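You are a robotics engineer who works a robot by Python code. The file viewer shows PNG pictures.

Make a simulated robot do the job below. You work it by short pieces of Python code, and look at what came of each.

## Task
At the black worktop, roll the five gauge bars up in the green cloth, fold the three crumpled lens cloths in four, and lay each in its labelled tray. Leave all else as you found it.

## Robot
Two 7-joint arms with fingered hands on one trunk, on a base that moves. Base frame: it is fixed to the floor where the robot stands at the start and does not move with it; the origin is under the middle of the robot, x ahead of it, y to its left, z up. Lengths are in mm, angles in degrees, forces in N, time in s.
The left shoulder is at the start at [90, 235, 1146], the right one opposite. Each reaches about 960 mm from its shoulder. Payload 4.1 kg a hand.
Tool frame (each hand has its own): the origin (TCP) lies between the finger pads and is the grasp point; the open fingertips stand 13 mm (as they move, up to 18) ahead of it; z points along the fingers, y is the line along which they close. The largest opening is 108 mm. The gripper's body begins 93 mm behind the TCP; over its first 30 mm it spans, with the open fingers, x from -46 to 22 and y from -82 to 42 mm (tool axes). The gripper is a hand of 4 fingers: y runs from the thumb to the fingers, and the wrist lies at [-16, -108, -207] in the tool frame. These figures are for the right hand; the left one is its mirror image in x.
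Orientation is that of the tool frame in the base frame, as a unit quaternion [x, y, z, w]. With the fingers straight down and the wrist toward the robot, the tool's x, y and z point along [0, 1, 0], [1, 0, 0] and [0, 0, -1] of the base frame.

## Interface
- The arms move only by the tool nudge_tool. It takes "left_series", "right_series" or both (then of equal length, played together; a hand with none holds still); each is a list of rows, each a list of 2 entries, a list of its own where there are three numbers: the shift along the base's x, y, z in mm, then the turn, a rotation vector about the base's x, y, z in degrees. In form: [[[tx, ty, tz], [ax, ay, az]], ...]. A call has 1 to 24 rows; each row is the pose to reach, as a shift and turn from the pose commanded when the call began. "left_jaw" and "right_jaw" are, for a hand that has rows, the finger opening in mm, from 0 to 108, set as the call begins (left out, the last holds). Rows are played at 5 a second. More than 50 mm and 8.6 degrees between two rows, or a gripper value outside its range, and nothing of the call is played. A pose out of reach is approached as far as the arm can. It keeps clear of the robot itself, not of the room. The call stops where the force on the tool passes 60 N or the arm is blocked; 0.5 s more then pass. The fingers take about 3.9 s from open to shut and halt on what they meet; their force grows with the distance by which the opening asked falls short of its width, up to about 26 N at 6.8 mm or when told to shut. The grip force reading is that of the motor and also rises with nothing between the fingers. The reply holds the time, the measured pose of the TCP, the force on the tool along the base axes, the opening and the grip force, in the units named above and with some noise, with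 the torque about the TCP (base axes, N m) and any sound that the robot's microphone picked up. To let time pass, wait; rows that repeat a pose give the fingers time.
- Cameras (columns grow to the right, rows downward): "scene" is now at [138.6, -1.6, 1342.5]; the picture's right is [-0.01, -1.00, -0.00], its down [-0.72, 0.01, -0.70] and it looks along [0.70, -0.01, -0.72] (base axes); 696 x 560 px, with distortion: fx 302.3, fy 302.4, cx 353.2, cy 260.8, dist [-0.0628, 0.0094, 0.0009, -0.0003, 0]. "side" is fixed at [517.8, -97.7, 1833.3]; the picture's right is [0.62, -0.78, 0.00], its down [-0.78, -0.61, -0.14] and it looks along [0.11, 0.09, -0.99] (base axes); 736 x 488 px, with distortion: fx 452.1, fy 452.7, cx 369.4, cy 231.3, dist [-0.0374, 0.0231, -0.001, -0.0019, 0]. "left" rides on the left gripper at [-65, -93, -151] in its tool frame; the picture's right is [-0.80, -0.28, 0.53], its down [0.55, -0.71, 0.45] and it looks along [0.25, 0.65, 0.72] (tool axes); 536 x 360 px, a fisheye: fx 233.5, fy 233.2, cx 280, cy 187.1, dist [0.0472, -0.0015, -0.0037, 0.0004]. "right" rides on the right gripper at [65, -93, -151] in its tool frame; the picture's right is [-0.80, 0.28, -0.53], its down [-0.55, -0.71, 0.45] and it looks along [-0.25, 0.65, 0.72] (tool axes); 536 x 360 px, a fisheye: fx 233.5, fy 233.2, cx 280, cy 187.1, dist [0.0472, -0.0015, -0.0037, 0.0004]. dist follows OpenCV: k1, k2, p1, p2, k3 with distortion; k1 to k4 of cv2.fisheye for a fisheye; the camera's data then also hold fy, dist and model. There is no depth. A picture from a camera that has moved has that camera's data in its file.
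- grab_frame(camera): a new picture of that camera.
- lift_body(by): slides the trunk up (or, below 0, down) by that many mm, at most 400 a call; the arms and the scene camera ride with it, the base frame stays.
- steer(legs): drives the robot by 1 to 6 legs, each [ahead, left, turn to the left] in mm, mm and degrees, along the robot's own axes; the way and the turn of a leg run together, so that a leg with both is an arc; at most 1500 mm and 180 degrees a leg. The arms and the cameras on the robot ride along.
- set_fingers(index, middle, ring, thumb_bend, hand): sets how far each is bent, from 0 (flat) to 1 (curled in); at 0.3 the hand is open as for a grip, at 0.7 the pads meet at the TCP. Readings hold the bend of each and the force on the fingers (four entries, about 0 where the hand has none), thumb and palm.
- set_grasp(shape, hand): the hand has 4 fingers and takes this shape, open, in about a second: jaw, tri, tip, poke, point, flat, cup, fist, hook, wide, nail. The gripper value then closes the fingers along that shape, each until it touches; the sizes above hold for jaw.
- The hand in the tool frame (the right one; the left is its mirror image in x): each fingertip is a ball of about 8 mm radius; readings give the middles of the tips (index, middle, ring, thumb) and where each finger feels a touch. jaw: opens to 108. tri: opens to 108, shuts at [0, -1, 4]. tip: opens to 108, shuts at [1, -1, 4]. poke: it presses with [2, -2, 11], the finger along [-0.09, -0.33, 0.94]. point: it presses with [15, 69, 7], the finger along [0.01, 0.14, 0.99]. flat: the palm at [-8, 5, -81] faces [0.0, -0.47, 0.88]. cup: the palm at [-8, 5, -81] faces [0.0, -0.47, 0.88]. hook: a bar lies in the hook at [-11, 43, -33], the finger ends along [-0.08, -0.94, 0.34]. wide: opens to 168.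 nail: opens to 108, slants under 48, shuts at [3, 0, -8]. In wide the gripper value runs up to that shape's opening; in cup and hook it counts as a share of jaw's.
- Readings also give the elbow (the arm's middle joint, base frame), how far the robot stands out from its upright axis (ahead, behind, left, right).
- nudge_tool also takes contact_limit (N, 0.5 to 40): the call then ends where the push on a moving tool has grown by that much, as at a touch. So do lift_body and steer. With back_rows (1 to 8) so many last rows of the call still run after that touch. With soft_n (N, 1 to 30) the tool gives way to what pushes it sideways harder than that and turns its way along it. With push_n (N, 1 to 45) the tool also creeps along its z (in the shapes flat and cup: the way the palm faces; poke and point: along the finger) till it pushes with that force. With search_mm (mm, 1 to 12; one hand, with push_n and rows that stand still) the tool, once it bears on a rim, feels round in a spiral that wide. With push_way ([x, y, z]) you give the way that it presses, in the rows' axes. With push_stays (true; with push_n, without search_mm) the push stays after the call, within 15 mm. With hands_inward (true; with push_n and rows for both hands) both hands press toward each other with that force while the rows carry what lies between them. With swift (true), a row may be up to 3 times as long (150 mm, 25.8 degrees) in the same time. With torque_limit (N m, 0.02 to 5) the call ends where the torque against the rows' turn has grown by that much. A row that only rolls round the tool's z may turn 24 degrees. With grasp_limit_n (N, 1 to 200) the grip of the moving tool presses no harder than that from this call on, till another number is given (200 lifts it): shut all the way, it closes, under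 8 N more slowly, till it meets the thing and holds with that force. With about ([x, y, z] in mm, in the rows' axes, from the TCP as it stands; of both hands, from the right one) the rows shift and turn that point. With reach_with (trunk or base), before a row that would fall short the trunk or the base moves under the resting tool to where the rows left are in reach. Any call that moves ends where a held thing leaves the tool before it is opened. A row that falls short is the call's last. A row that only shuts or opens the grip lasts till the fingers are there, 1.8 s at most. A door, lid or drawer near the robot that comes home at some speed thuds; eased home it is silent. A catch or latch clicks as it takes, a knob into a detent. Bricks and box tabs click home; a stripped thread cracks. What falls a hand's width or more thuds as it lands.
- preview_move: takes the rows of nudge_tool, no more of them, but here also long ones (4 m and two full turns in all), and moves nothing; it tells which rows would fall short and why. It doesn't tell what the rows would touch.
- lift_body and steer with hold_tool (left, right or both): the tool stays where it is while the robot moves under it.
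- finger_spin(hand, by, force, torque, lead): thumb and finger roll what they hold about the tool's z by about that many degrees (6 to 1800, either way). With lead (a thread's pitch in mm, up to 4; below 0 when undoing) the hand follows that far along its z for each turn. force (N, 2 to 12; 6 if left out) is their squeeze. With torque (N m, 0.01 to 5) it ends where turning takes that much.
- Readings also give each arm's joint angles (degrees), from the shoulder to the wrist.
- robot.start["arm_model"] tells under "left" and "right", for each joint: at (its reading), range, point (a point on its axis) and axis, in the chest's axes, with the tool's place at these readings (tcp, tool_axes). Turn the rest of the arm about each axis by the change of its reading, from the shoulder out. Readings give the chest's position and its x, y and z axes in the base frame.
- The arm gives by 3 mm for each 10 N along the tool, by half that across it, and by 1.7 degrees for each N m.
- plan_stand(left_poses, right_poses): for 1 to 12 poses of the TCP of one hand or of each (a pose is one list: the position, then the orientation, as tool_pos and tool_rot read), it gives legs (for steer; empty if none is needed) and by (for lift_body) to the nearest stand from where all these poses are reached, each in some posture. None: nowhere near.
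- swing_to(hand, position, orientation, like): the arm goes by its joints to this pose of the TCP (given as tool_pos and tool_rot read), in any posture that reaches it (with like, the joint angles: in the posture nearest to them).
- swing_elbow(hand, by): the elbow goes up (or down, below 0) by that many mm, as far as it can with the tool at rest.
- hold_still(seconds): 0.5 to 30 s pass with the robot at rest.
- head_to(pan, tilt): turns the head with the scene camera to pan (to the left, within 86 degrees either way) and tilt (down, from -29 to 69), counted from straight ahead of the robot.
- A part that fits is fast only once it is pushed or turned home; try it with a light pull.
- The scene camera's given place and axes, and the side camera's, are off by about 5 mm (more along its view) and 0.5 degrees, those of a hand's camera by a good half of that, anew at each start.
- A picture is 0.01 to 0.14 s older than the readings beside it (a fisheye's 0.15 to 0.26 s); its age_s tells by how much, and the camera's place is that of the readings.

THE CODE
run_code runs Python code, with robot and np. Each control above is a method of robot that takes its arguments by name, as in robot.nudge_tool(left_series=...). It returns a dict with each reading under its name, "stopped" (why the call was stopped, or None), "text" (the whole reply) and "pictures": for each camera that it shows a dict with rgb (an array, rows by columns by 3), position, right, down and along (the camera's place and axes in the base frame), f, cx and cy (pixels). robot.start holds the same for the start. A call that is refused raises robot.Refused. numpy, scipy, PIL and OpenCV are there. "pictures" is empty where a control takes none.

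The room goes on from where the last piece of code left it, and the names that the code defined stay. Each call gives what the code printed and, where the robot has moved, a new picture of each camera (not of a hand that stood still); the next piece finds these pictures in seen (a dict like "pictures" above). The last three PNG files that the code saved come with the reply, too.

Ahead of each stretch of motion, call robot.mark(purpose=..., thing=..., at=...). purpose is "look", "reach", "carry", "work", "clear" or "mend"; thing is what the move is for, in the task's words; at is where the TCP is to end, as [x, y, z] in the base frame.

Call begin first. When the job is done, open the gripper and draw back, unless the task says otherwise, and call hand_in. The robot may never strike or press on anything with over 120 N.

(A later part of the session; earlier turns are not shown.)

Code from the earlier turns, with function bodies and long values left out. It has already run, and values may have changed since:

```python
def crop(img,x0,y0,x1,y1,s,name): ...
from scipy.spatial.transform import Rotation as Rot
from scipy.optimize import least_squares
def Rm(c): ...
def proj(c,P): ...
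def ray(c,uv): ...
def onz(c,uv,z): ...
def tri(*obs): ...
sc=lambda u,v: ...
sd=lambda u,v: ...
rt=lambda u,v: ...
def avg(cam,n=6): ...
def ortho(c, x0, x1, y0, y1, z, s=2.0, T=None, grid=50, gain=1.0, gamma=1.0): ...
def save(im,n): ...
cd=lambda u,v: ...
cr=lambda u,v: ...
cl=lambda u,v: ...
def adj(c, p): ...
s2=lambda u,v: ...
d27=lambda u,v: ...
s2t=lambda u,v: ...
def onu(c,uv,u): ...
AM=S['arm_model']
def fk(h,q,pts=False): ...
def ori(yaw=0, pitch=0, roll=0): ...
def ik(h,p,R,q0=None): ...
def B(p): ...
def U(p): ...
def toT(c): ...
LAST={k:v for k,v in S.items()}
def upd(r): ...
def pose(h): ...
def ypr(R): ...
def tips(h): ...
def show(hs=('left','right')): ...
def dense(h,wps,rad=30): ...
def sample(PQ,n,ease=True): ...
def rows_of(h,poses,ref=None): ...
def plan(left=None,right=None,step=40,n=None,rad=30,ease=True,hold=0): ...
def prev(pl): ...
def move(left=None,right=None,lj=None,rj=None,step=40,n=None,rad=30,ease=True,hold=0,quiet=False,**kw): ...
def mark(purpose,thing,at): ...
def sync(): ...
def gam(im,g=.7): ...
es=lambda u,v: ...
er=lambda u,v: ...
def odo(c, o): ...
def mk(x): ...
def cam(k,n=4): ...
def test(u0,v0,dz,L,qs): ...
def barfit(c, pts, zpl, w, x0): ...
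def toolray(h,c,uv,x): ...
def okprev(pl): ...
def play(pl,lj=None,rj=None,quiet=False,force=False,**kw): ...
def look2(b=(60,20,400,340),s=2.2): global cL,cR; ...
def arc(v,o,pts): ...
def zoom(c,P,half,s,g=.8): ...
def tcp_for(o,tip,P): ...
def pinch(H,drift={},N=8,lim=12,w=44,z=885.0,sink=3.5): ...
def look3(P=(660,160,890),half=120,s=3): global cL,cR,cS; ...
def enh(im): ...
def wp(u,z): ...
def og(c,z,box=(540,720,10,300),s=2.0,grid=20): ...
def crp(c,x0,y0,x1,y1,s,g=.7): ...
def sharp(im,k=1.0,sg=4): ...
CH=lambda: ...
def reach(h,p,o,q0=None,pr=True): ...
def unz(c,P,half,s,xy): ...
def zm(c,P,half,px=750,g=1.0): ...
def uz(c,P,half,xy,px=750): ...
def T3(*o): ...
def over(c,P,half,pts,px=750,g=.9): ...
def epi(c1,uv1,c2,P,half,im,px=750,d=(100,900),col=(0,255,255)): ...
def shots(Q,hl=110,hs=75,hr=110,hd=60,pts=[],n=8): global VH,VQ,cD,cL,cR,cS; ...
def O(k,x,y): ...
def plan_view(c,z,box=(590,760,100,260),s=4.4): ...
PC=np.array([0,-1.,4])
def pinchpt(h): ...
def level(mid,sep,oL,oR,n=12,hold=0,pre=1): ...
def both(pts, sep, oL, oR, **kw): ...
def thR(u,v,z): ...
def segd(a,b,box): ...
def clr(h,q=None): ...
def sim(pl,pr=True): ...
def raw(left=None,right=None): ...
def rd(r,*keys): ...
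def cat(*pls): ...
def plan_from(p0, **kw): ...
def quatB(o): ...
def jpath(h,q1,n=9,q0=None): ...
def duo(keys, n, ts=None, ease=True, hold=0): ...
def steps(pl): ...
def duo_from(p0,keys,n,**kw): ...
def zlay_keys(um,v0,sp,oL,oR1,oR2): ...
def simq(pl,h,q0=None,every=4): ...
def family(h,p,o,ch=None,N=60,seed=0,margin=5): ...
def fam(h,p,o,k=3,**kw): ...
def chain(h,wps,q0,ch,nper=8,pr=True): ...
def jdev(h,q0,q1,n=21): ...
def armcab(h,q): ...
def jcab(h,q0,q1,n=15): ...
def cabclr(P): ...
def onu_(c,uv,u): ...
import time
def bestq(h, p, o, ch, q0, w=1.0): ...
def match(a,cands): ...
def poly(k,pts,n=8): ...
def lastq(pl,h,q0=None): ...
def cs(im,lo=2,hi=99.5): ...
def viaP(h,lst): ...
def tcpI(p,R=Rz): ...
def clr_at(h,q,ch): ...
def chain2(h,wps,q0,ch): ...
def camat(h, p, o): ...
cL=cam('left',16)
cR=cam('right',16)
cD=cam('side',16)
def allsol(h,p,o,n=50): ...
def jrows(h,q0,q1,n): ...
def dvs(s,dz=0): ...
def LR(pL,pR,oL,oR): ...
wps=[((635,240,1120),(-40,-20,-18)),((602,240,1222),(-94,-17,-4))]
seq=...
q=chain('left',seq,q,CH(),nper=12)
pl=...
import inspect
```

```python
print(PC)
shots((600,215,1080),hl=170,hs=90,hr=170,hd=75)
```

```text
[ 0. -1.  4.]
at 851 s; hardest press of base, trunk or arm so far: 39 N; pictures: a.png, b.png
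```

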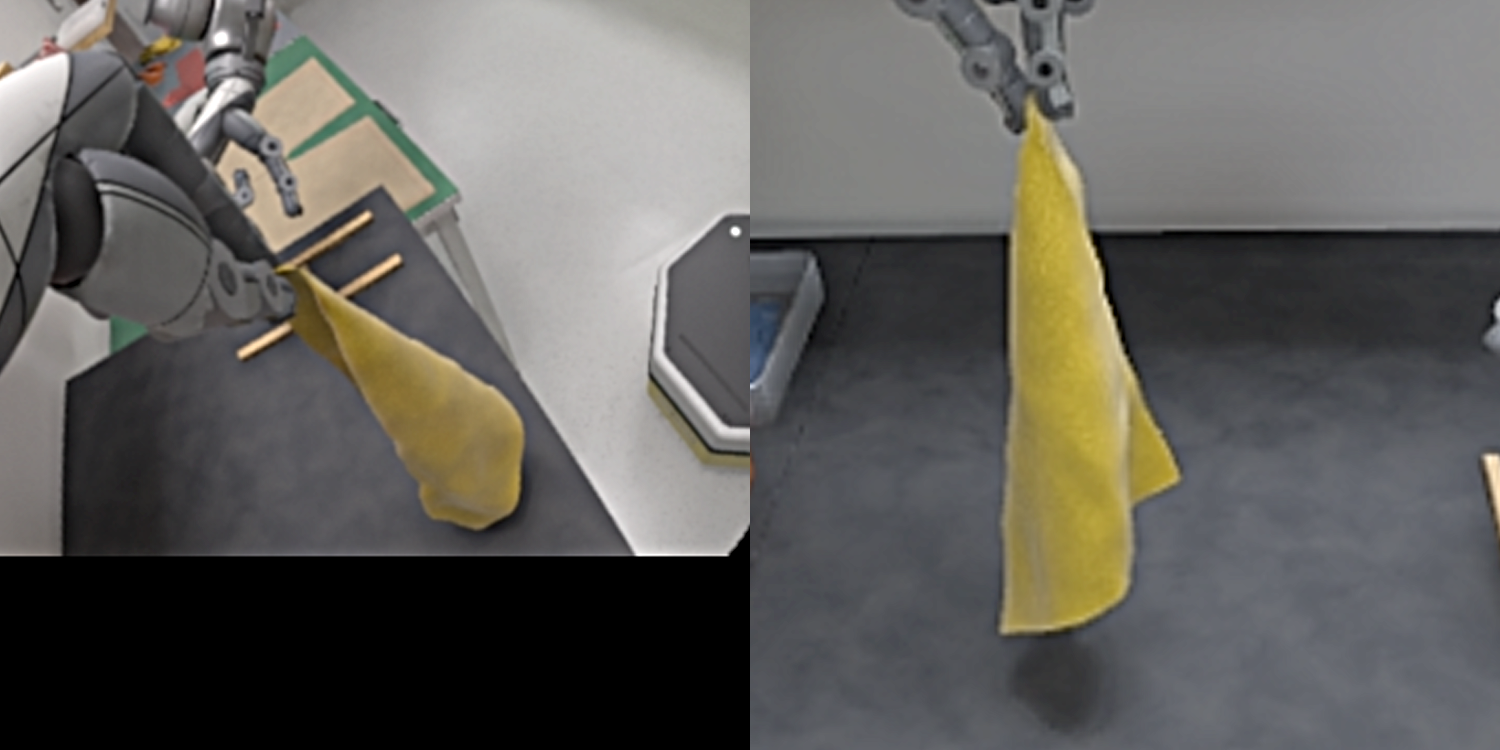

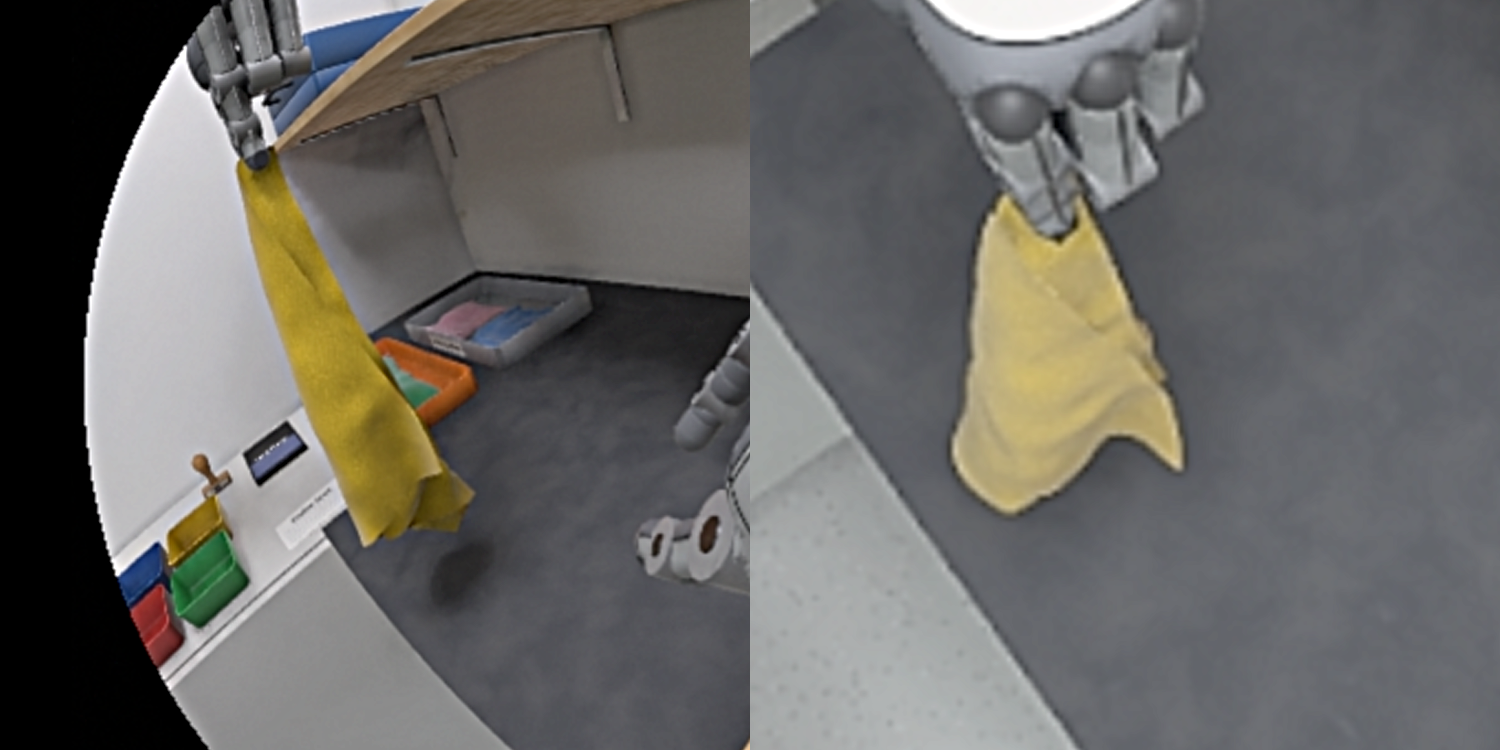

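```python
P=T3(O('S',1180,481),O('D',1182,468)); print(np.linalg.norm(P-pinchpt('left')))
for xy in [(441,472),(475,492),(460,530),(362,546),(410,530)]:
    print(xy); T3(O('S',1180,481),O('D',1182,468),O('R',*xy))
print('bottom-left corner')
for xy in [(362,546),(410,530),(460,530)]:
    print(xy); T3(O('S',1002,633),O('R',*xy))
shots((600,215,990),hl=50,hs=45,hr=60,hd=40,n=12)
```

```text
[ 604.1  190.2 1008.3] [0.5 0.5]
215.5115609211806
(441, 472)
[ 601.6  190.3 1011.6] [0.9 2.4 1.9]
(475, 492)
[610.6 189.6 993.1] [7.6 5.8 7.1]
(460, 530)
[601.6 188.  989.7] [16.2  6.4 21.1]
(362, 546)
[ 570.2  184.5 1026.4] [ 9.7 32.  38.9]
(410, 530)
[ 586.1  187.3 1009.9] [10.9 17.8 26.8]
bottom-left corner
(362, 546)
[537.  281.  955.3] [7. 7.]
(410, 530)
[573.6 292.3 923.3] [1.1 1.1]
(460, 530)
[612.5 302.2 880.2] [1.9 1.9]
at 851 s; hardest press of base, trunk or arm so far: 39 N; pictures: a.png, b.png
```

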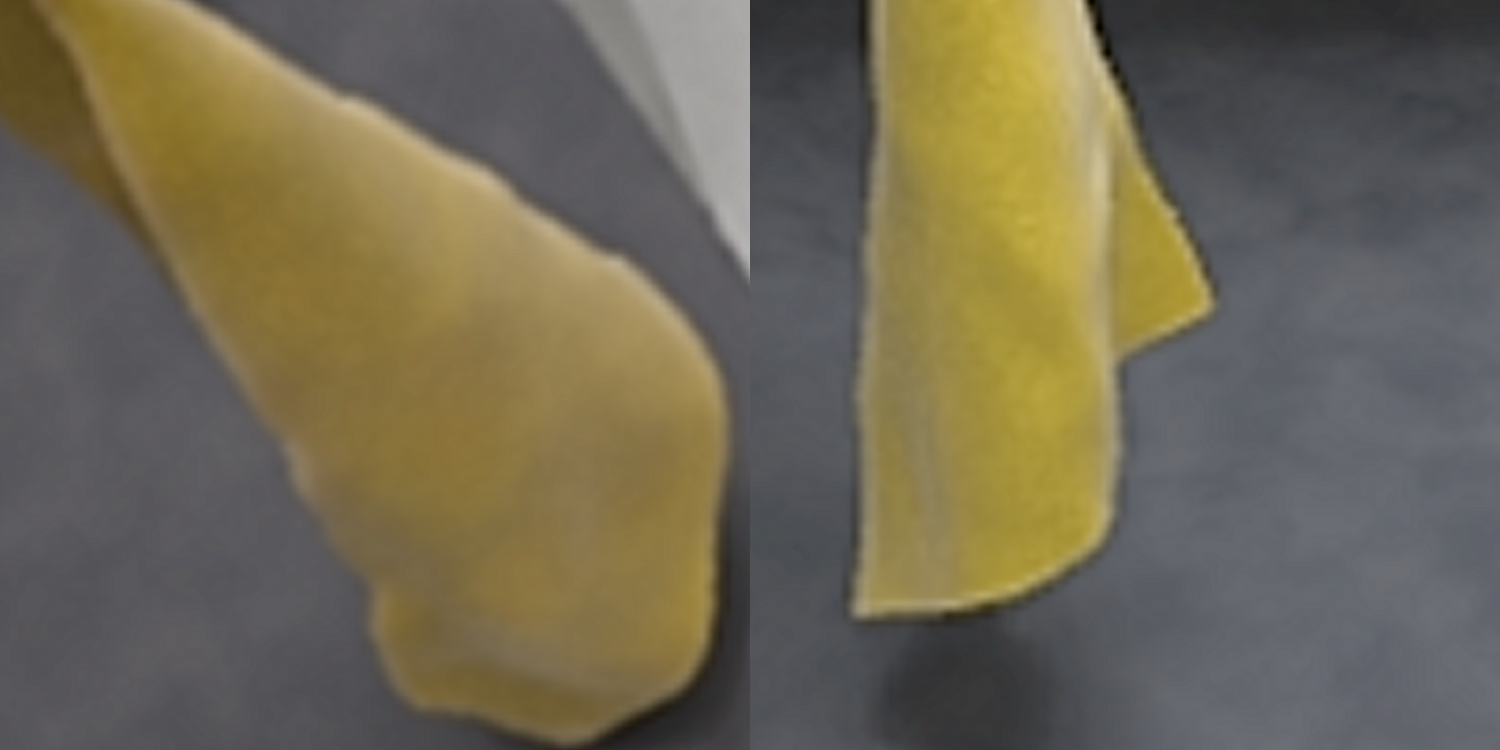

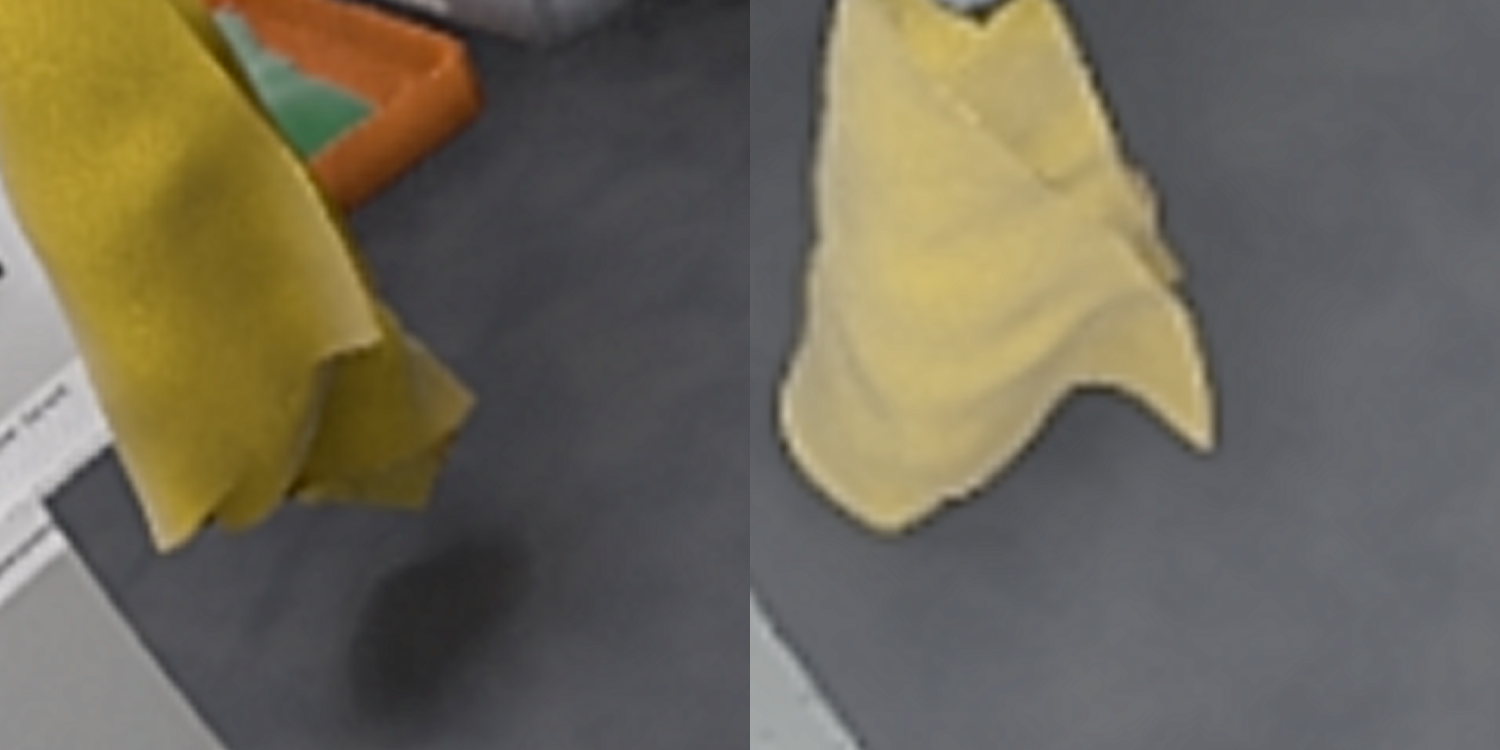

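```python
C=T3(O('S',1215,305),O('D',1212,452),O('R',379,340))
print('hem1')
cR1=poly('R',[(379,340),(345,255),(290,165),(215,50)],12); cD1=poly('D',[(1212,452),(1210,390),(1195,330),(1175,290),(1130,250),(1090,210),(1040,180),(940,90)],10)
for xy in [(1200,268),(1180,222),(1150,170),(1120,105),(1100,60)]:
    print(xy,match(O('S',*xy),cR1),match(O('S',*xy),cD1))
print('hem2')
cR2=poly('R',[(379,340),(322,358),(305,420),(280,465),(215,515),(162,548)],12); cD2=poly('D',[(1212,452),(1160,415),(1120,390),(1085,385),(1050,420),(1000,475),(940,505),(890,532),(800,450),(782,400)],10)
for xy in [(1195,318),(1170,332),(1145,345),(1120,358)]:
    print(xy,match(O('S',*xy),cR2),match(O('S',*xy),cD2))
for xy in [(1085,385),(1050,420),(1000,475),(940,505),(890,532)]:
    print('D',xy,match(O('D',*xy),cR2))
show()
```

```text
[ 601.2  189.2 1013.2] [0.9 2.2 1.7]
hem1
(1200, 268) (array([ 602.6,  193.6, 1024.2]), np.float64(0.3), 7) (array([ 606.9,  193.8, 1021. ]), np.float64(0.1), 7)
(1180, 222) (array([ 604.6,  198.4, 1038.7]), np.float64(0.3), 16) (array([ 609.3,  198.7, 1034.5]), np.float64(0.1), 14)
(1150, 170) (array([ 605.5,  205.3, 1054.7]), np.float64(0.4), 25) (array([ 610.8,  205.7, 1050.2]), np.float64(0.1), 24)
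(1120, 105) (array([ 605.8,  211.6, 1073.8]), np.float64(0.2), 33) (array([ 608. ,  211.8, 1072.5]), np.float64(0.0), 35)
(1100, 60) (array([ 608.3,  215.4, 1081. ]), np.float64(4.1), 35) (array([ 604.8,  215.7, 1088.3]), np.float64(0.1), 42)
hem2
(1195, 318) (array([ 599.7,  195.4, 1010. ]), np.float64(0.0), 1) (array([ 600.8,  195.7, 1009.1]), np.float64(0.2), 6)
(1170, 332) (array([ 596.7,  202. , 1007.8]), np.float64(0.0), 5) (array([ 599.2,  202.2, 1005.7]), np.float64(0.0), 11)
(1145, 345) (array([ 594.7,  208.6, 1005.2]), np.float64(0.1), 8) (array([ 569.9,  206.6, 1027. ]), np.float64(0.0), 47)
(1120, 358) (array([ 593.7,  215.4, 1001.8]), np.float64(0.1), 10) (array([ 591.1,  215.2, 1004. ]), np.float64(0.0), 30)
D (1085, 385) (array([ 591.3,  215.4, 1002.9]), np.float64(0.1), 12)
D (1050, 420) (array([581.8, 215.4, 994.3]), np.float64(0.2), 22)
D (1000, 475) (array([567.9, 213.1, 989.1]), np.float64(0.3), 36)
D (940, 505) (array([554. , 215.2, 988.4]), np.float64(0.3), 45)
D (890, 532) (array([542.9, 216.5, 989. ]), np.float64(0.1), 53)
left p [ 597.6  240.  1222.1] ypr [-93.9 -15.   -4. ] F [-0.2  1.5  1.4] w 0.0 g 11.4 ff [0.0, 0.0, 0.0, 0.1, 0.0, 0.1] q [ 87  52 -54  83 133 -74 -41] elb [ 363.  590. 1314.]
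right p [ 629.2   10.1 1061. ] ypr [16.  -9.8 48. ] F [-0.4  3.2 -1.1] w 30.9 g 0.0 ff [0.0, 0.1, 0.0, 0.1, 0.0, 0.0] q [ 108   61 -132   87 -132  -29  -66] elb [ 324. -277. 1402.]
at 851 s; hardest press of base, trunk or arm so far: 39 N; pictures: none, as the robot has not moved
```

```python
for xy in [(1180,280),(1140,175),(1160,230),(1170,260)]:
    for xr in [(475,400),(425,508),(450,440)]:
        P,e=tri(O('D',*xy),O('R',*xr)); print(xy,xr,P.round(1),e.round(1),round(np.linalg.norm(P-pinchpt('left'))))
print('left cam')
for xy in [(375,600),(420,708),(565,742),(290,455),(700,680)]:
    for xr in [(475,400),(425,508),(450,440),(240,530),(162,548)]:
        P,e=tri(O('L',*xy),O('R',*xr))
        if e.max()<3: print(xy,xr,P.round(1),e.round(1),round(np.linalg.norm(P-pinchpt('left'))))
save(np.hstack([over(cR,(610,235,1000),32,[],g=.7),over(cD,(610,235,1080),32,[],g=1.2)]),'a.png')
save(np.hstack([over(cR,(600,235,1150),50,[],g=.8),over(cL,(600,235,1170),50,[],g=.8)]),'b.png')
```

```text
(1180, 280) (475, 400) [624.2 232.8 951.4] [0.7 0.7] 268
(1180, 280) (425, 508) [611.8 238.5 930.5] [15.4 15.4] 288
(1180, 280) (450, 440) [619.  235.1 944.6] [6.7 6.7] 274
(1140, 175) (475, 400) [632.7 261.6 929.8] [1.2 1.2] 291
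(1140, 175) (425, 508) [619.4 268.3 906.8] [17.3 17.3] 313
(1140, 175) (450, 440) [627.1 264.3 922.3] [7.7 7.7] 298
(1160, 230) (475, 400) [628.1 246.4 941.2] [0.8 0.8] 278
(1160, 230) (425, 508) [615.3 252.6 919.2] [16.2 16.2] 299
(1160, 230) (450, 440) [622.7 249.  934. ] [7.1 7.1] 285
(1170, 260) (475, 400) [625.6 238.4 947.2] [0.6 0.6] 272
(1170, 260) (425, 508) [613.1 244.4 925.8] [15.5 15.5] 293
(1170, 260) (450, 440) [620.3 240.9 940.2] [6.7 6.7] 279
left cam
(375, 600) (475, 400) [627.9 244.8 942.6] [1.1 1.1] 277
(420, 708) (475, 400) [633.2 268.2 924.9] [0.1 0.1] 296
(565, 742) (425, 508) [607.9 285.5 893.2] [2.7 2.7] 328
at 851 s; hardest press of base, trunk or arm so far: 39 N; pictures: a.png, b.png
```

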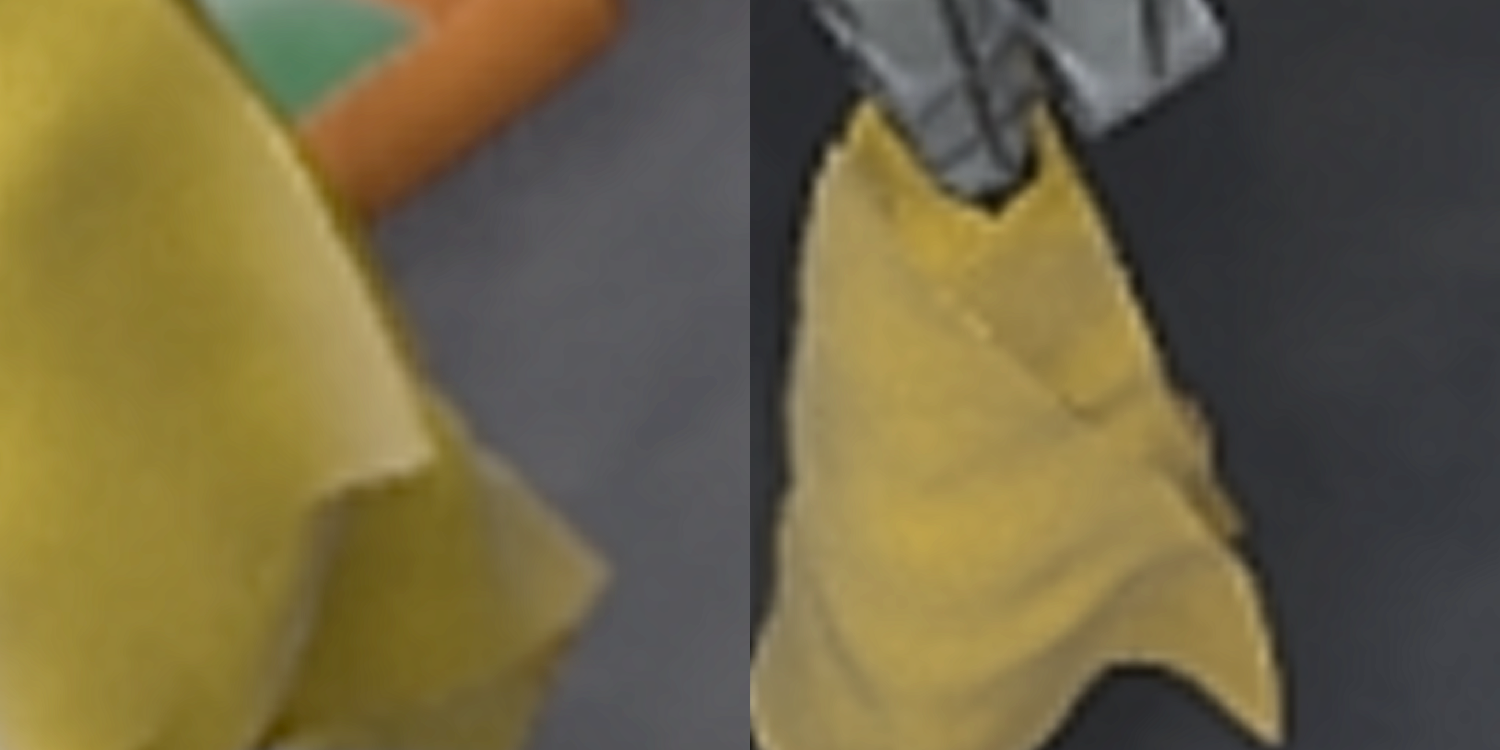

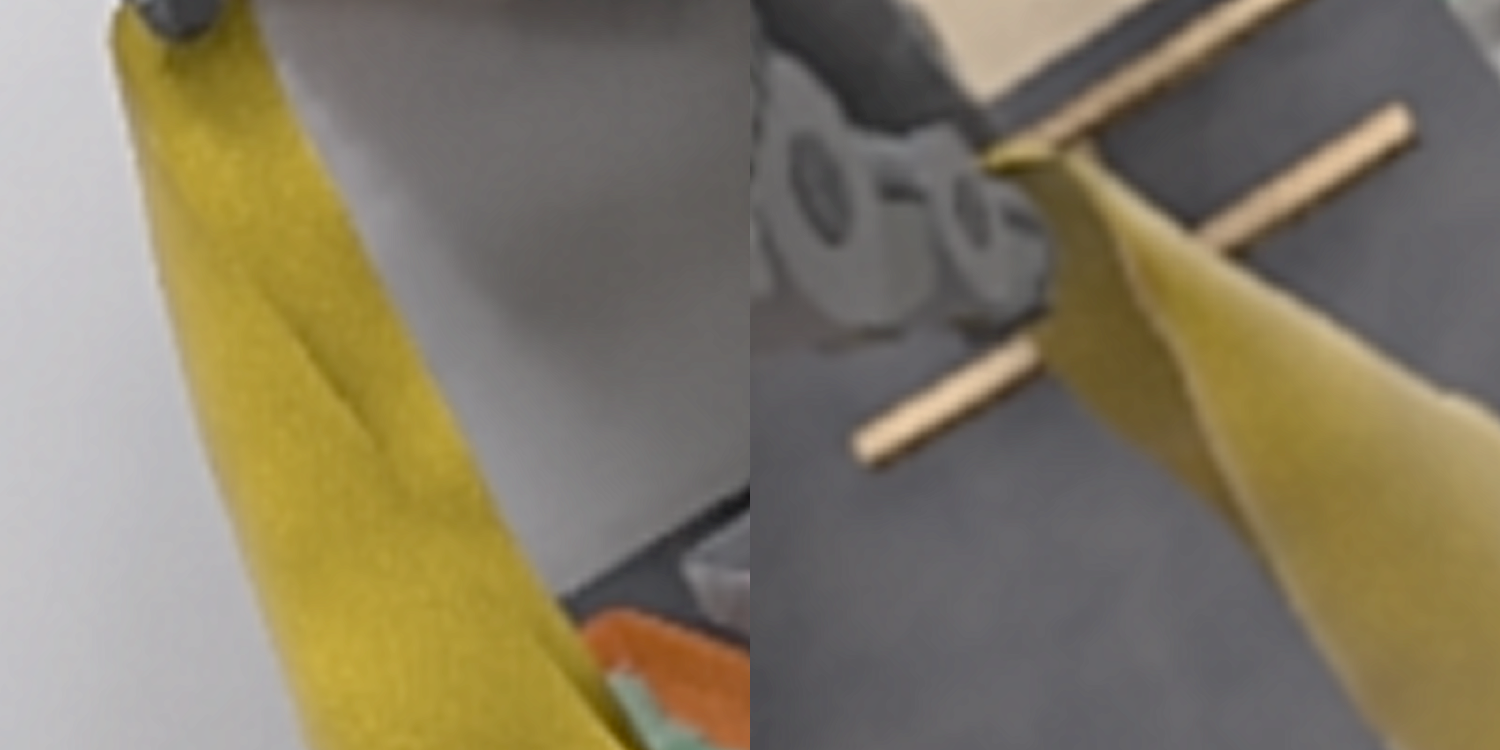

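```python
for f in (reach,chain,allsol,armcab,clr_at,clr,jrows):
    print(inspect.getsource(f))
am=robot.start['arm_model']['left']
print(type(am)); 
try: print([j['range'] for j in am['joints']])
except Exception as e: print(am)
print(np.array(LAST['left_fingertips']),np.array(LAST['right_fingertips']))
```

```text
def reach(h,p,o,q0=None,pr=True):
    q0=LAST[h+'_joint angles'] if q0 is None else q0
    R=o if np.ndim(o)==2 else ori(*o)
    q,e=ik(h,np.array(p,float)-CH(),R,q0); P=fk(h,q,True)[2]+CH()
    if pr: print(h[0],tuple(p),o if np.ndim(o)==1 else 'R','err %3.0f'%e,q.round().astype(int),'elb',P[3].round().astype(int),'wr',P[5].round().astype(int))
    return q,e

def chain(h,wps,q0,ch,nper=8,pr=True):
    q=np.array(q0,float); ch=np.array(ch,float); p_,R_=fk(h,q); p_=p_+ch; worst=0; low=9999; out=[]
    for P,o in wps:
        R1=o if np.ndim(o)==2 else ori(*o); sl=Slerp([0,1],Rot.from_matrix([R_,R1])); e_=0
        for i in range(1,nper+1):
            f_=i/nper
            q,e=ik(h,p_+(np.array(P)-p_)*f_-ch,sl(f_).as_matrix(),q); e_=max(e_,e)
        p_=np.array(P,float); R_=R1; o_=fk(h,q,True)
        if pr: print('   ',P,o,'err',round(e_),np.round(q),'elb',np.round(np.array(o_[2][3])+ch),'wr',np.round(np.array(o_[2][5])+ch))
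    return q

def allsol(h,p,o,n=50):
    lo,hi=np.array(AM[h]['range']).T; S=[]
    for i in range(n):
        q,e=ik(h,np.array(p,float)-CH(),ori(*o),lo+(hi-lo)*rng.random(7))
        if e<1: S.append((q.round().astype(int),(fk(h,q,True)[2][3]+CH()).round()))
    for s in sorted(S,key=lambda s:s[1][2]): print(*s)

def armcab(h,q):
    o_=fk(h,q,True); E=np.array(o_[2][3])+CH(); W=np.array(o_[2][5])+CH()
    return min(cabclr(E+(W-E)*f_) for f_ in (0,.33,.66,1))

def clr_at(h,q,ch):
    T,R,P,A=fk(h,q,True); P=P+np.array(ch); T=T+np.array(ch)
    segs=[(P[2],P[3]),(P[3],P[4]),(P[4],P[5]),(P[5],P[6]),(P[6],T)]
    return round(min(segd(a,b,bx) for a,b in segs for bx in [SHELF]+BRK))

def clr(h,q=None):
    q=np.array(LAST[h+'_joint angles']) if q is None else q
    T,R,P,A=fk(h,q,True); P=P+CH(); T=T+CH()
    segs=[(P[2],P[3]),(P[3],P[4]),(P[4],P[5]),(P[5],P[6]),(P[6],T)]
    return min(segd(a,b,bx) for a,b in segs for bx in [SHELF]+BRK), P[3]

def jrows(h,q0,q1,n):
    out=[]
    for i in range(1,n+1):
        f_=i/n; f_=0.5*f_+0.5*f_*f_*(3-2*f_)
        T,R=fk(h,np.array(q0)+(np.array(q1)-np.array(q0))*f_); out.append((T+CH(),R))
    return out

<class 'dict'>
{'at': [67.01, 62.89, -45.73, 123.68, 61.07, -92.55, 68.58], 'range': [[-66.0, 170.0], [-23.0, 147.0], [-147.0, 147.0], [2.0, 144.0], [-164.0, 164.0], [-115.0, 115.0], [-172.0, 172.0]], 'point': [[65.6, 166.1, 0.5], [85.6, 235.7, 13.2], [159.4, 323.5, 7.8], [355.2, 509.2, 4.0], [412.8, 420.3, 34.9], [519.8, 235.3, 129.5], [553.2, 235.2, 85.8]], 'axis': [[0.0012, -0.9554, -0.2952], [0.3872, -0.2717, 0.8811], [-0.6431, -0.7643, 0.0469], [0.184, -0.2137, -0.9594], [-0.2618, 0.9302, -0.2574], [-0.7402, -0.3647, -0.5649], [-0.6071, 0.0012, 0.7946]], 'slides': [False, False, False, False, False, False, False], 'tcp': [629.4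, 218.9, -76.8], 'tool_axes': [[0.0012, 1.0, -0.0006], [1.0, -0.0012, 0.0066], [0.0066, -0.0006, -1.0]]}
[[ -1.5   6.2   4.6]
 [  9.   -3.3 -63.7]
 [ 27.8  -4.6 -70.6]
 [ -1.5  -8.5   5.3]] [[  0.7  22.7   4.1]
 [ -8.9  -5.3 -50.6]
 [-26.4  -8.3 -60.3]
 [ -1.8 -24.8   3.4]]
at 851 s; hardest press of base, trunk or arm so far: 39 N; pictures: none, as the robot has not moved
```

```python
q0=np.array(LAST['left_joint angles'],float); print(CH())
for ch in [(-50,165,1233),(-50,60,1233),(-50,100,1300)]:
  for yw,pt in [(66,0),(75,10),(66,-12)]:
    print('chest',ch,'yaw',yw,'pitch',pt)
    chain('left',[((590,270,1160),(-50,-10,-15)),((560,270,1125),(0,-5,-35)),((520,220,1115),(40,0,-40)),((495,150,1107),(yw,max(pt,0),-40)),((495,232,1070),(yw,max(pt,0),-40)),((495,332,962),(yw,max(pt,0),-40)),((490,264,960),(yw,pt,-40)),((490,195,888),(yw,pt,-40))],q0,ch)
```

```text
1271.]
    (495, 232, 1070) (75, 10, -40) err 80 [  60.   44.  -63.  140.   33. -112.  169.] elb [ 348.  591. 1130.] wr [ 355.  264. 1228.]
    (495, 332, 962) (75, 10, -40) err 58 [  42.   48.  -67.  138.   13. -112.  169.] elb [ 269.  639. 1052.] wr [ 335.  313. 1123.]
    (490, 264, 960) (75, 10, -40) err 35 [  43.   40.  -70.  135.   10. -112.  169.] elb [ 290.  592. 1029.] wr [ 332.  267. 1114.]
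    (490, 195, 888) (75, 10, -40) err 35 [  19.    2.  -52.  111.  -31. -112.  134.] elb [162. 386. 877.] wr [ 329.  155. 1053.]
chest (-50, 165, 1233) yaw 66 pitch -12
    (590, 270, 1160) (-50, -10, -15) err 0 [ 87.  67. -73. 109. 109. -41.  11.] elb [ 306.  661. 1333.] wr [ 553.  422. 1334.]
    (560, 270, 1125) (0, -5, -35) err 0 [ 70.  71. -69. 131.  45. -48. 104.] elb [ 274.  702. 1261.] wr [ 438.  402. 1275.]
    (520, 220, 1115) (40, 0, -40) err 0 [  68.   47.  -66.  141.   30. -106.  149.] elb [ 362.  592. 1181.] wr [ 344.  262. 1263.]
    (495, 150, 1107) (66, 0, -40) err 63 [  81.   36.  -75.  133.   44. -112.  169.] elb [ 406.  506. 1234.] wr [ 355.  170. 1269.]
    (495, 232, 1070) (66, 0, -40) err 61 [  70.   46.  -76.  141.   32. -112.  169.] elb [ 368.  584. 1189.] wr [ 340.  246. 1224.]
    (495, 332, 962) (66, 0, -40) err 43 [  51.   51.  -82.  139.    9. -112.  169.] elb [ 299.  641. 1100.] wr [ 320.  303. 1110.]
    (490, 264, 960) (66, -12, -40) err 45 [  60.   44.  -93.  134.    6. -112.  169.] elb [ 343.  590. 1114.] wr [ 316.  254. 1087.]
    (490, 195, 888) (66, -12, -40) err 46 [  23.    8.  -63.  106.  -41. -111.  127.] elb [184. 416. 886.] wr [ 302.  129. 1010.]
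chest (-50, 60, 1233) yaw 66 pitch 0
    (590, 270, 1160) (-50, -10, -15) err 0 [ 81.  76. -66. 104. 121. -49.  -6.] elb [ 259.  600. 1322.] wr [ 553.  422. 1334.]
    (560, 270, 1125) (0, -5, -35) err 0 [ 68.  86. -70. 130.  57. -34.  91.] elb [ 194.  642. 1297.] wr [ 438.  402. 1275.]
    (520, 220, 1115) (40, 0, -40) err 10 [  37.   33.  -28.  141.   17. -112.  106.] elb [ 278.  469. 1000.] wr [ 353.  264. 1260.]
    (495, 150, 1107) (66, 0, -40) err 45 [  77.   50.  -73.  141.   43. -112.  169.] elb [ 368.  488. 1238.] wr [ 353.  148. 1268.]
    (495, 232, 1070) (66, 0, -40) err 44 [  68.   56.  -75.  141.   35. -112.  169.] elb [ 333.  535. 1205.] wr [ 362.  195. 1221.]
    (495, 332, 962) (66, 0, -40) err 36 [  7.   2. -12. 133. -28. -95.  82.] elb [ 98. 306. 858.] wr [ 318.  292. 1110.]
    (490, 264, 960) (66, 0, -40) err 0 [  7.  -3. -22. 130. -37. -96.  85.] elb [ 94. 265. 859.] wr [ 313.  224. 1108.]
    (490, 195, 888) (66, 0, -40) err 0 [  1.  -6. -31. 118. -45. -85.  98.] elb [ 48. 244. 855.] wr [ 313.  155. 1036.]
chest (-50, 60, 1233) yaw 75 pitch 10
    (590, 270, 1160) (-50, -10, -15) err 0 [ 81.  76. -66. 104. 121. -49.  -6.] elb [ 259.  600. 1322.] wr [ 553.  422. 1334.]
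    (560, 270, 1125) (0, -5, -35) err 0 [ 68.  86. -70. 130.  57. -34.  91.] elb [ 194.  642. 1297.] wr [ 438.  402. 1275.]
    (520, 220, 1115) (40, 0, -40) err 10 [  37.   33.  -28.  141.   17. -112.  106.] elb [ 278.  469. 1000.] wr [ 353.  264. 1260.]
    (495, 150, 1107) (75, 10, -40) err 61 [  66.   49.  -60.  141.   44. -112.  169.] elb [ 351.  505. 1181.] wr [ 362.  176. 1273.]
    (495, 232, 1070) (75, 10, -40) err 58 [  58.   55.  -60.  141.   39. -112.  169.] elb [ 312.  548. 1159.] wr [ 372.  221. 1238.]
    (495, 332, 962) (75, 10, -40) err 38 [  29.   57.  -52.  140.   11. -107.  159.] elb [ 193.  591. 1050.] wr [ 334.  292. 1127.]
    (490, 264, 960) (75, 10, -40) err 7 [  40.   52.  -66.  140.   13. -112.  169.] elb [ 251.  557. 1061.] wr [ 329.  233. 1123.]
    (490, 195, 888) (75, 10, -40) err 9 [  36.   38.  -72.  128.    2. -112.  169.] elb [254. 488. 991.] wr [ 328.  163. 1050.]
chest (-50, 60, 1233) yaw 66 pitch -12
    (590, 270, 1160) (-50, -10, -15) err 0 [ 81.  76. -66. 104. 121. -49.  -6.] elb [ 259.  600. 1322.] wr [ 553.  422. 1334.]
    (560, 270, 1125) (0, -5, -35) err 0 [ 68.  86. -70. 130.  57. -34.  91.] elb [ 194.  642. 1297.] wr [ 438.  402. 1275.]
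    (520, 220, 1115) (40, 0, -40) err 10 [  37.   33.  -28.  141.   17. -112.  106.] elb [ 278.  469. 1000.] wr [ 353.  264. 1260.]
    (495, 150, 1107) (66, 0, -40) err 45 [  77.   50.  -73.  141.   43. -112.  169.] elb [ 368.  488. 1238.] wr [ 353.  148. 1268.]
    (495, 232, 1070) (66, 0, -40) err 44 [  68.   56.  -75.  141.   35. -112.  169.] elb [ 333.  535. 1205.] wr [ 362.  195. 1221.]
    (495, 332, 962) (66, 0, -40) err 36 [  7.   2. -12. 133. -28. -95.  82.] elb [ 98. 306. 858.] wr [ 318.  292. 1110.]
    (490, 264, 960) (66, -12, -40) err 0 [  4.   0. -28. 127. -48. -89.  87.] elb [ 74. 284. 854.] wr [ 302.  198. 1082.]
    (490, 195, 888) (66, -12, -40) err 0 [ -0.  -3. -36. 113. -56. -82. 101.] elb [ 41. 263. 852.] wr [ 302.  129. 1010.]
chest (-50, 100, 1300) yaw 66 pitch 0
    (590, 270, 1160) (-50, -10, -15) err 0 [ 78.  72. -72. 108. 112. -40.  -1.] elb [ 279.  628. 1366.] wr [ 553.  422. 1334.]
    (560, 270, 1125) (0, -5, -35) err 0 [ 54.  75. -63. 129.  41. -40.  96.] elb [ 225.  669. 1284.] wr [ 438.  402. 1275.]
    (520, 220, 1115) (40, 0, -40) err 0 [ 46.  49. -57. 141.  15. -99. 135.] elb [ 287.  576. 1147.] wr [ 344.  262. 1263.]
    (495, 150, 1107) (66, 0, -40) err 48 [  66.   42.  -78.  138.   26. -112.  169.] elb [ 369.  503. 1221.] wr [ 339.  165. 1258.]
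    (495, 232, 1070) (66, 0, -40) err 45 [  58.   50.  -80.  141.   17. -112.  169.] elb [ 324.  561. 1196.] wr [ 325.  222. 1218.]
    (495, 332, 962) (66, 0, -40) err 19 [  42.   57.  -84.  133.   -1. -101.  169.] elb [ 243.  619. 1153.] wr [ 318.  292. 1110.]
    (490, 264, 960) (66, 0, -40) err 0 [  44.   46.  -85.  131.    0. -110.  169.] elb [ 278.  560. 1115.] wr [ 313.  224. 1108.]
    (490, 195, 888) (66, 0, -40) err 0 [  40.   32.  -86.  116.   -6. -109.  169.] elb [ 274.  490. 1051.] wr [ 313.  155. 1036.]
chest (-50, 100, 1300) yaw 75 pitch 10
    (590, 270, 1160) (-50, -10, -15) err 0 [ 78.  72. -72. 108. 112. -40.  -1.] elb [ 279.  628. 1366.] wr [ 553.  422. 1334.]
    (560, 270, 1125) (0, -5, -35) err 0 [ 54.  75. -63. 129.  41. -40.  96.] elb [ 225.  669. 1284.] wr [ 438.  402. 1275.]
    (520, 220, 1115) (40, 0, -40) err 0 [ 46.  49. -57. 141.  15. -99. 135.] elb [ 287.  576. 1147.] wr [ 344.  262. 1263.]
    (495, 150, 1107) (75, 10, -40) err 61 [  56.   39.  -66.  137.   25. -112.  169.] elb [ 344.  507. 1160.] wr [ 352.  182. 1260.]
    (495, 232, 1070) (75, 10, -40) err 58 [  48.   47.  -66.  140.   19. -112.  169.] elb [ 296.  562. 1143.] wr [ 339.  236. 1227.]
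    (495, 332, 962) (75, 10, -40) err 29 [  33.   53.  -69.  133.    6. -104.  169.] elb [ 218.  609. 1108.] wr [ 334.  292. 1127.]
    (490, 264, 960) (75, 10, -40) err 2 [  36.   42.  -71.  131.    3. -112.  169.] elb [ 247.  550. 1070.] wr [ 329.  226. 1124.]
    (490, 195, 888) (75, 10, -40) err 1 [  32.   29.  -74.  116.   -5. -109.  169.] elb [ 238.  478. 1014.] wr [ 329.  155. 1053.]
chest (-50, 100, 1300) yaw 66 pitch -12
    (590, 270, 1160) (-50, -10, -15) err 0 [ 78.  72. -72. 108. 112. -40.  -1.] elb [ 279.  628. 1366.] wr [ 553.  422. 1334.]
    (560, 270, 1125) (0, -5, -35) err 0 [ 54.  75. -63. 129.  41. -40.  96.] elb [ 225.  669. 1284.] wr [ 438.  402. 1275.]
    (520, 220, 1115) (40, 0, -40) err 0 [ 46.  49. -57. 141.  15. -99. 135.] elb [ 287.  576. 1147.] wr [ 344.  262. 1263.]
    (495, 150, 1107) (66, 0, -40) err 48 [  66.   42.  -78.  138.   26. -112.  169.] elb [ 369.  503. 1221.] wr [ 339.  165. 1258.]
    (495, 232, 1070) (66, 0, -40) err 45 [  58.   50.  -80.  141.   17. -112.  169.] elb [ 324.  561. 1196.] wr [ 325.  222. 1218.]
    (495, 332, 962) (66, 0, -40) err 19 [  42.   57.  -84.  133.   -1. -101.  169.] elb [ 243.  619. 1153.] wr [ 318.  292. 1110.]
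    (490, 264, 960) (66, -12, -40) err 0 [  26.   33.  -67.  122.  -27. -112.  138.] elb [ 200.  509. 1006.] wr [ 302.  198. 1083.]
    (490, 195, 888) (66, -12, -40) err 0 [  25.   23.  -73.  107.  -30. -109.  145.] elb [199. 447. 977.] wr [ 302.  129. 1011.]
at 851 s; hardest press of base, trunk or arm so far: 39 N; pictures: none, as the robot has not moved
```

```python
ht=np.array([-1,0,1])/2**.5; hs_=np.array([1,0,1])/2**.5
def bestL(P,ch,hd,q0,a0,marg=10):
    lo,hi=np.array(AM['left']['range']).T; Rz=Rot.from_euler('z',hd,degrees=True).as_matrix()
    sd=np.array([0,np.sin(np.radians(a0)),-np.cos(np.radians(a0))])
    def f(q):
        T,R=fk('left',q); T=Rz@T+ch; R=Rz@R
        return np.r_[(T-P)*.3,10*(R@ht-[1,0,0]),4*(R@hs_-sd),0.003*(q-q0)]
    s=least_squares(f,np.clip(q0,lo+marg+.1,hi-marg-.1),bounds=(lo+marg,hi-marg),max_nfev=80)
    T,R,Pp,_=fk('left',s.x,True); R=Rz@R; v_=R@hs_
    return s.x,round(np.linalg.norm(Rz@T+ch-P)),round(np.degrees(np.arccos((R@ht)[0]))),round(np.degrees(np.arctan2(v_[1],-v_[2]))),ypr(R).round(),(Rz@Pp[3]+ch).round()
def reachR(P,o,ch,hd,q0):
    Rz=Rot.from_euler('z',hd,degrees=True).as_matrix()
    q,e=ik('right',Rz.T@(np.array(P,float)-ch),Rz.T@ori(*o),q0); Pp=fk('right',q,True)[2]
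    return q,round(e),(Rz@Pp[3]+ch).round(),(Rz@Pp[5]+ch).round()
KEYS=[((495,150,1107),25),((495,232,1070),25),((495,332,962),15),((490,264,960),25),((490,200,888),45)]
for ch,hd in [((-50,165,1233),0),((-50,80,1233),15),((0,0,1233),25),((30,-80,1233),35)]:
    ch=np.array(ch,float); print('chest',ch,hd)
    for nm,q in (('out',np.array([68,47,-66,131,30,-100,149.])),('low',np.array([7,2,-20,130,-30,-90,85.]))):
        for P,a0 in KEYS:
            q,*rest=bestL(np.array(P,float),ch,hd,q,a0); print('  ',nm,P,q.round().astype(int),*rest)
    q=np.array([70,40,-70,70,-60,-60,-60.])
    for P,a0 in KEYS:
        q,*rest=reachR((P[0]+222,P[1],P[2]),(66,-37,16),ch,hd,q); print('   R',q.round().astype(int),*rest)
```

```text
chest [ -50.  165. 1233.] 0
   out (495, 150, 1107) [  22  -13    0  134   49 -105  162] 3 21 -109 [-95.  71. 152.] [180. 307. 898.]
   out (495, 232, 1070) [  1 -13   6 134  68 -75 162] 0 6 -142 [-89.  38. 142.] [ 57. 321. 861.]
   out (495, 332, 962) [  19   31  -15  134   49 -105  162] 3 20 -63 [ 94.  62. -21.] [174. 585. 931.]
   out (490, 264, 960) [  19   22  -21  134   40 -105  162] 4 20 -65 [ 89.  65. -26.] [179. 526. 906.]
   out (490, 200, 888) [  14  -13  -46   70  -90 -105  121] 0 2 45 [ 88. -45. -45.] [120. 292. 880.]
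   low (495, 150, 1107) [  31  -13  -50   87  -94 -105   85] 1 8 58 [ 84. -58. -48.] [211. 277. 924.]
   low (495, 232, 1070) [  23  -13  -42   98  -88 -105   93] 0 4 38 [ 88. -38. -47.] [173. 287. 901.]
code371:10: RuntimeWarning: invalid value encountered in arccos
  return s.x,round(np.linalg.norm(Rz@T+ch-P)),round(np.degrees(np.arccos((R@ht)[0]))),round(np.degrees(np.arctan2(v_[1],-v_[2]))),ypr(R).round(),(Rz@Pp[3]+ch).round()
Traceback (most recent call last):
  File "code371", line 20, in <module>
    q,*rest=bestL(np.array(P,float),ch,hd,q,a0); print('  ',nm,P,q.round().astype(int),*rest)
            ~~~~~^^^^^^^^^^^^^^^^^^^^^^^^^^^^^^
  File "code371", line 10, in bestL
    return s.x,round(np.linalg.norm(Rz@T+ch-P)),round(np.degrees(np.arccos((R@ht)[0]))),round(np.degrees(np.arctan2(v_[1],-v_[2]))),ypr(R).round(),(Rz@Pp[3]+ch).round()
                                                ~~~~~^^^^^^^^^^^^^^^^^^^^^^^^^^^^^^^^^^
ValueError: cannot convert float NaN to integer
at 851 s; hardest press of base, trunk or arm so far: 39 N; pictures: none, as the robot has not moved
```

```python
def bestL(P,ch,hd,q0,a0,marg=12):
    lo,hi=np.array(AM['left']['range']).T.astype(float); lo[5]=-102; lo[1]=-12; Rz=Rot.from_euler('z',hd,degrees=True).as_matrix()
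    sd=np.array([0,np.sin(np.radians(a0)),-np.cos(np.radians(a0))])
    def f(q):
        T,R=fk('left',q); T=Rz@T+ch; R=Rz@R
        return np.r_[(T-P)*.3,10*(R@ht-[1,0,0]),4*(R@hs_-sd),0.003*(q-q0)]
    s=least_squares(f,np.clip(q0,lo+marg+.1,hi-marg-.1),bounds=(lo+marg,hi-marg),max_nfev=80)
    T,R,Pp,_=fk('left',s.x,True); R=Rz@R; v_=R@hs_
    return s.x,round(np.linalg.norm(Rz@T+ch-P)),round(np.degrees(np.arccos(min(1,(R@ht)[0])))),round(np.degrees(np.arctan2(v_[1],-v_[2]))),ypr(R).round(),(Rz@Pp[3]+ch).round()
for ch,hd in [((-50,165,1233),0),((-50,165,1330),0),((-50,80,1233),15),((0,0,1233),25),((30,-80,1233),35)]:
    ch=np.array(ch,float); print('chest',ch,hd)
    for nm,q in (('low',np.array([25,0,-40,100,-85,-85,85.])),):
        for P,a0 in KEYS:
            q,*rest=bestL(np.array(P,float),ch,hd,q,a0); print('  ',nm,P,q.round().astype(int),*rest)
    q=np.array([70,40,-70,70,-60,-60,-60.])
    for P,a0 in KEYS:
        q,*rest=reachR((P[0]+222,P[1],P[2]),(66,-37,16),ch,hd,q); print('   R',q.round().astype(int),*rest)
```

```text
chest [ -50.  165. 1233.] 0
   low (495, 150, 1107) [  30    0  -57   88 -105  -90   70] 1 10 94 [-82. -86. 117.] [220. 361. 907.]
   low (495, 232, 1070) [  19    0  -49   97 -100  -90   84] 1 11 73 [ 79. -73. -45.] [162. 373. 878.]
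   low (495, 332, 962) [  6   0 -38 108 -77 -90 109] 0 10 30 [ 83. -31. -49.] [ 82. 384. 855.]
   low (490, 264, 960) [  8   0 -46  97 -90 -90 106] 1 14 49 [ 77. -50. -47.] [ 94. 380. 858.]
   low (490, 200, 888) [  11    0  -53   76 -101  -90  108] 1 19 71 [ 56. -71. -28.] [107. 376. 861.]
   R [ 103   33 -127   45 -136  -60  -91] 0 [ 407. -124. 1344.] [ 701.  -65. 1197.]
   R [ 100   24 -125   41 -135  -54  -91] 0 [ 417.  -72. 1313.] [ 701.   17. 1160.]
   R [  85    2 -106    8 -159  -57  -83] 0 [ 396.   45. 1175.] [ 700.  117. 1052.]
   R [  87   17 -112   30 -149  -52  -93] 0 [ 419.  -45. 1214.] [ 696.   49. 1050.]
   R [  77   13 -110   14 -153  -64  -94] 0 [ 405.  -44. 1143.] [696. -15. 978.]
chest [ -50.  165. 1330.] 0
   low (495, 150, 1107) [  22    0  -58   80 -106  -90   84] 1 15 91 [-30. -85.  61.] [174. 368. 980.]
   low (495, 232, 1070) [ 12   0 -49  92 -94 -90 102] 1 16 59 [ 74. -60. -45.] [115. 377. 960.]
   low (495, 332, 962) [  3   0 -38 101 -67 -90 125] 0 6 16 [ 85. -16. -48.] [ 59. 385. 949.]
   low (490, 264, 960) [  4   0 -46  96 -72 -90 128] 1 14 21 [ 79. -23. -50.] [ 68. 381. 950.]
   low (490, 200, 888) [  8   0 -55  84 -65 -90 142] 1 18 15 [ 74. -17. -49.] [ 88. 377. 954.]
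   R [  93   28 -127   38 -135  -61  -97] 0 [ 418. -112. 1369.] [ 701.  -65. 1197.]
   R [  90   18 -125   30 -135  -57  -95] 0 [ 420.  -53. 1328.] [ 701.   17. 1160.]
   R [  77   -1 -102    6 -161  -52  -92] 23 [ 381.   47. 1223.] [ 669.  116. 1063.]
   R [  75    4 -103    6 -161  -60  -93] 10 [ 390.   11. 1218.] [ 681.   49. 1055.]
   R [  69    8 -102    6 -161  -60  -99] 26 [ 382.  -22. 1184.] [660. -11. 995.]
chest [ -50.   80. 1233.] 15
   low (495, 150, 1107) [ 34   0 -65  90 -93 -90  79] 1 12 86 [ 56. -86. -23.] [183. 338. 922.]
   low (495, 232, 1070) [ 25   0 -55  98 -86 -90  90] 1 11 62 [ 81. -62. -47.] [132. 337. 892.]
   low (495, 332, 962) [ 14   0 -41 105 -64 -90 109] 0 5 23 [ 87. -24. -48.] [ 72. 334. 868.]
   low (490, 264, 960) [ 15   0 -52  97 -76 -90 110] 0 10 38 [ 82. -39. -48.] [ 75. 330. 868.]
   low (490, 200, 888) [ 16   0 -61  79 -84 -90 117] 1 15 54 [ 73. -54. -42.] [ 79. 328. 870.]
   R [ 104   51 -127   65 -134  -46  -98] 0 [ 451. -194. 1378.] [ 701.  -65. 1197.]
   R [ 100   41 -123   59 -132  -41 -100] 0 [ 468. -136. 1344.] [ 701.   17. 1160.]
   R [  89   23 -119   38 -132  -41  -99] 0 [ 469.  -39. 1235.] [ 701.  117. 1052.]
   R [  89   33 -119   49 -131  -42 -106] 0 [ 478. -101. 1254.] [ 696.   49. 1050.]
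   R [  80   34 -119   44 -132  -48 -110] 0 [ 475. -129. 1202.] [696. -15. 978.]
chest [   0.    0. 1233.] 25
   low (495, 150, 1107) [ 30   0 -67 101 -87 -90  83] 1 11 73 [ 80. -73. -46.] [161. 289. 907.]
   low (495, 232, 1070) [ 22   0 -56 107 -78 -90  91] 0 8 51 [ 85. -51. -48.] [120. 280. 885.]
   low (495, 332, 962) [ 14   0 -40 111 -54 -90 104] 0 0 16 [ 90. -16. -45.] [ 76. 271. 868.]
   low (490, 264, 960) [ 13   0 -52 104 -69 -90 108] 0 3 31 [ 88. -31. -47.] [ 69. 264. 865.]
   low (490, 200, 888) [ 13   0 -62  84 -83 -90 118] 0 6 48 [ 84. -48. -45.] [ 63. 259. 863.]
   R [ 105   65 -122   84 -131  -30 -108] 0 [ 523. -271. 1391.] [ 701.  -65. 1197.]
   R [  98   54 -116   77 -127  -26 -112] 0 [ 547. -208. 1352.] [ 701.   17. 1160.]
   R [  86   36 -110   58 -126  -25 -115] 0 [ 556. -109. 1251.] [ 701.  117. 1052.]
   R [  85   46 -109   68 -125  -26 -121] 0 [ 562. -173. 1260.] [ 696.   49. 1050.]
   R [  76   48 -109   66 -126  -33 -126] 0 [ 559. -208. 1213.] [696. -15. 978.]
chest [  30.  -80. 1233.] 35
   low (495, 150, 1107) [ 30   0 -66 108 -77 -90  87] 1 9 60 [ 84. -60. -49.] [137. 232. 905.]
   low (495, 232, 1070) [ 24   0 -55 112 -65 -90  92] 0 5 40 [ 88. -40. -48.] [110. 222. 890.]
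   low (495, 332, 962) [ 17   2 -39 111 -44 -84 100] 0 0 15 [ 90. -15. -45.] [ 65. 221. 873.]
   low (490, 264, 960) [ 15   0 -50 107 -59 -86 104] 0 0 25 [ 90. -25. -45.] [ 60. 199. 868.]
   low (490, 200, 888) [ 15   2 -64  87 -77 -88 119] 0 0 45 [ 90. -45. -45.] [ 52. 201. 866.]
   R [  97   75 -109   95 -132  -15 -111] 0 [ 586. -329. 1367.] [ 701.  -65. 1197.]
   R [  89   64 -100   86 -129  -11 -117] 0 [ 611. -262. 1320.] [ 701.   17. 1160.]
   R [  78   44  -93   66 -130  -12 -122] 0 [ 613. -157. 1221.] [ 701.  117. 1052.]
   R [  73   54  -90   76 -129  -12 -127] 0 [ 618. -228. 1220.] [ 696.   49. 1050.]
   R [  63   57  -88   76 -130  -19 -132] 0 [ 610. -269. 1177.] [696. -15. 978.]
at 851 s; hardest press of base, trunk or arm so far: 39 N; pictures: none, as the robot has not moved
```

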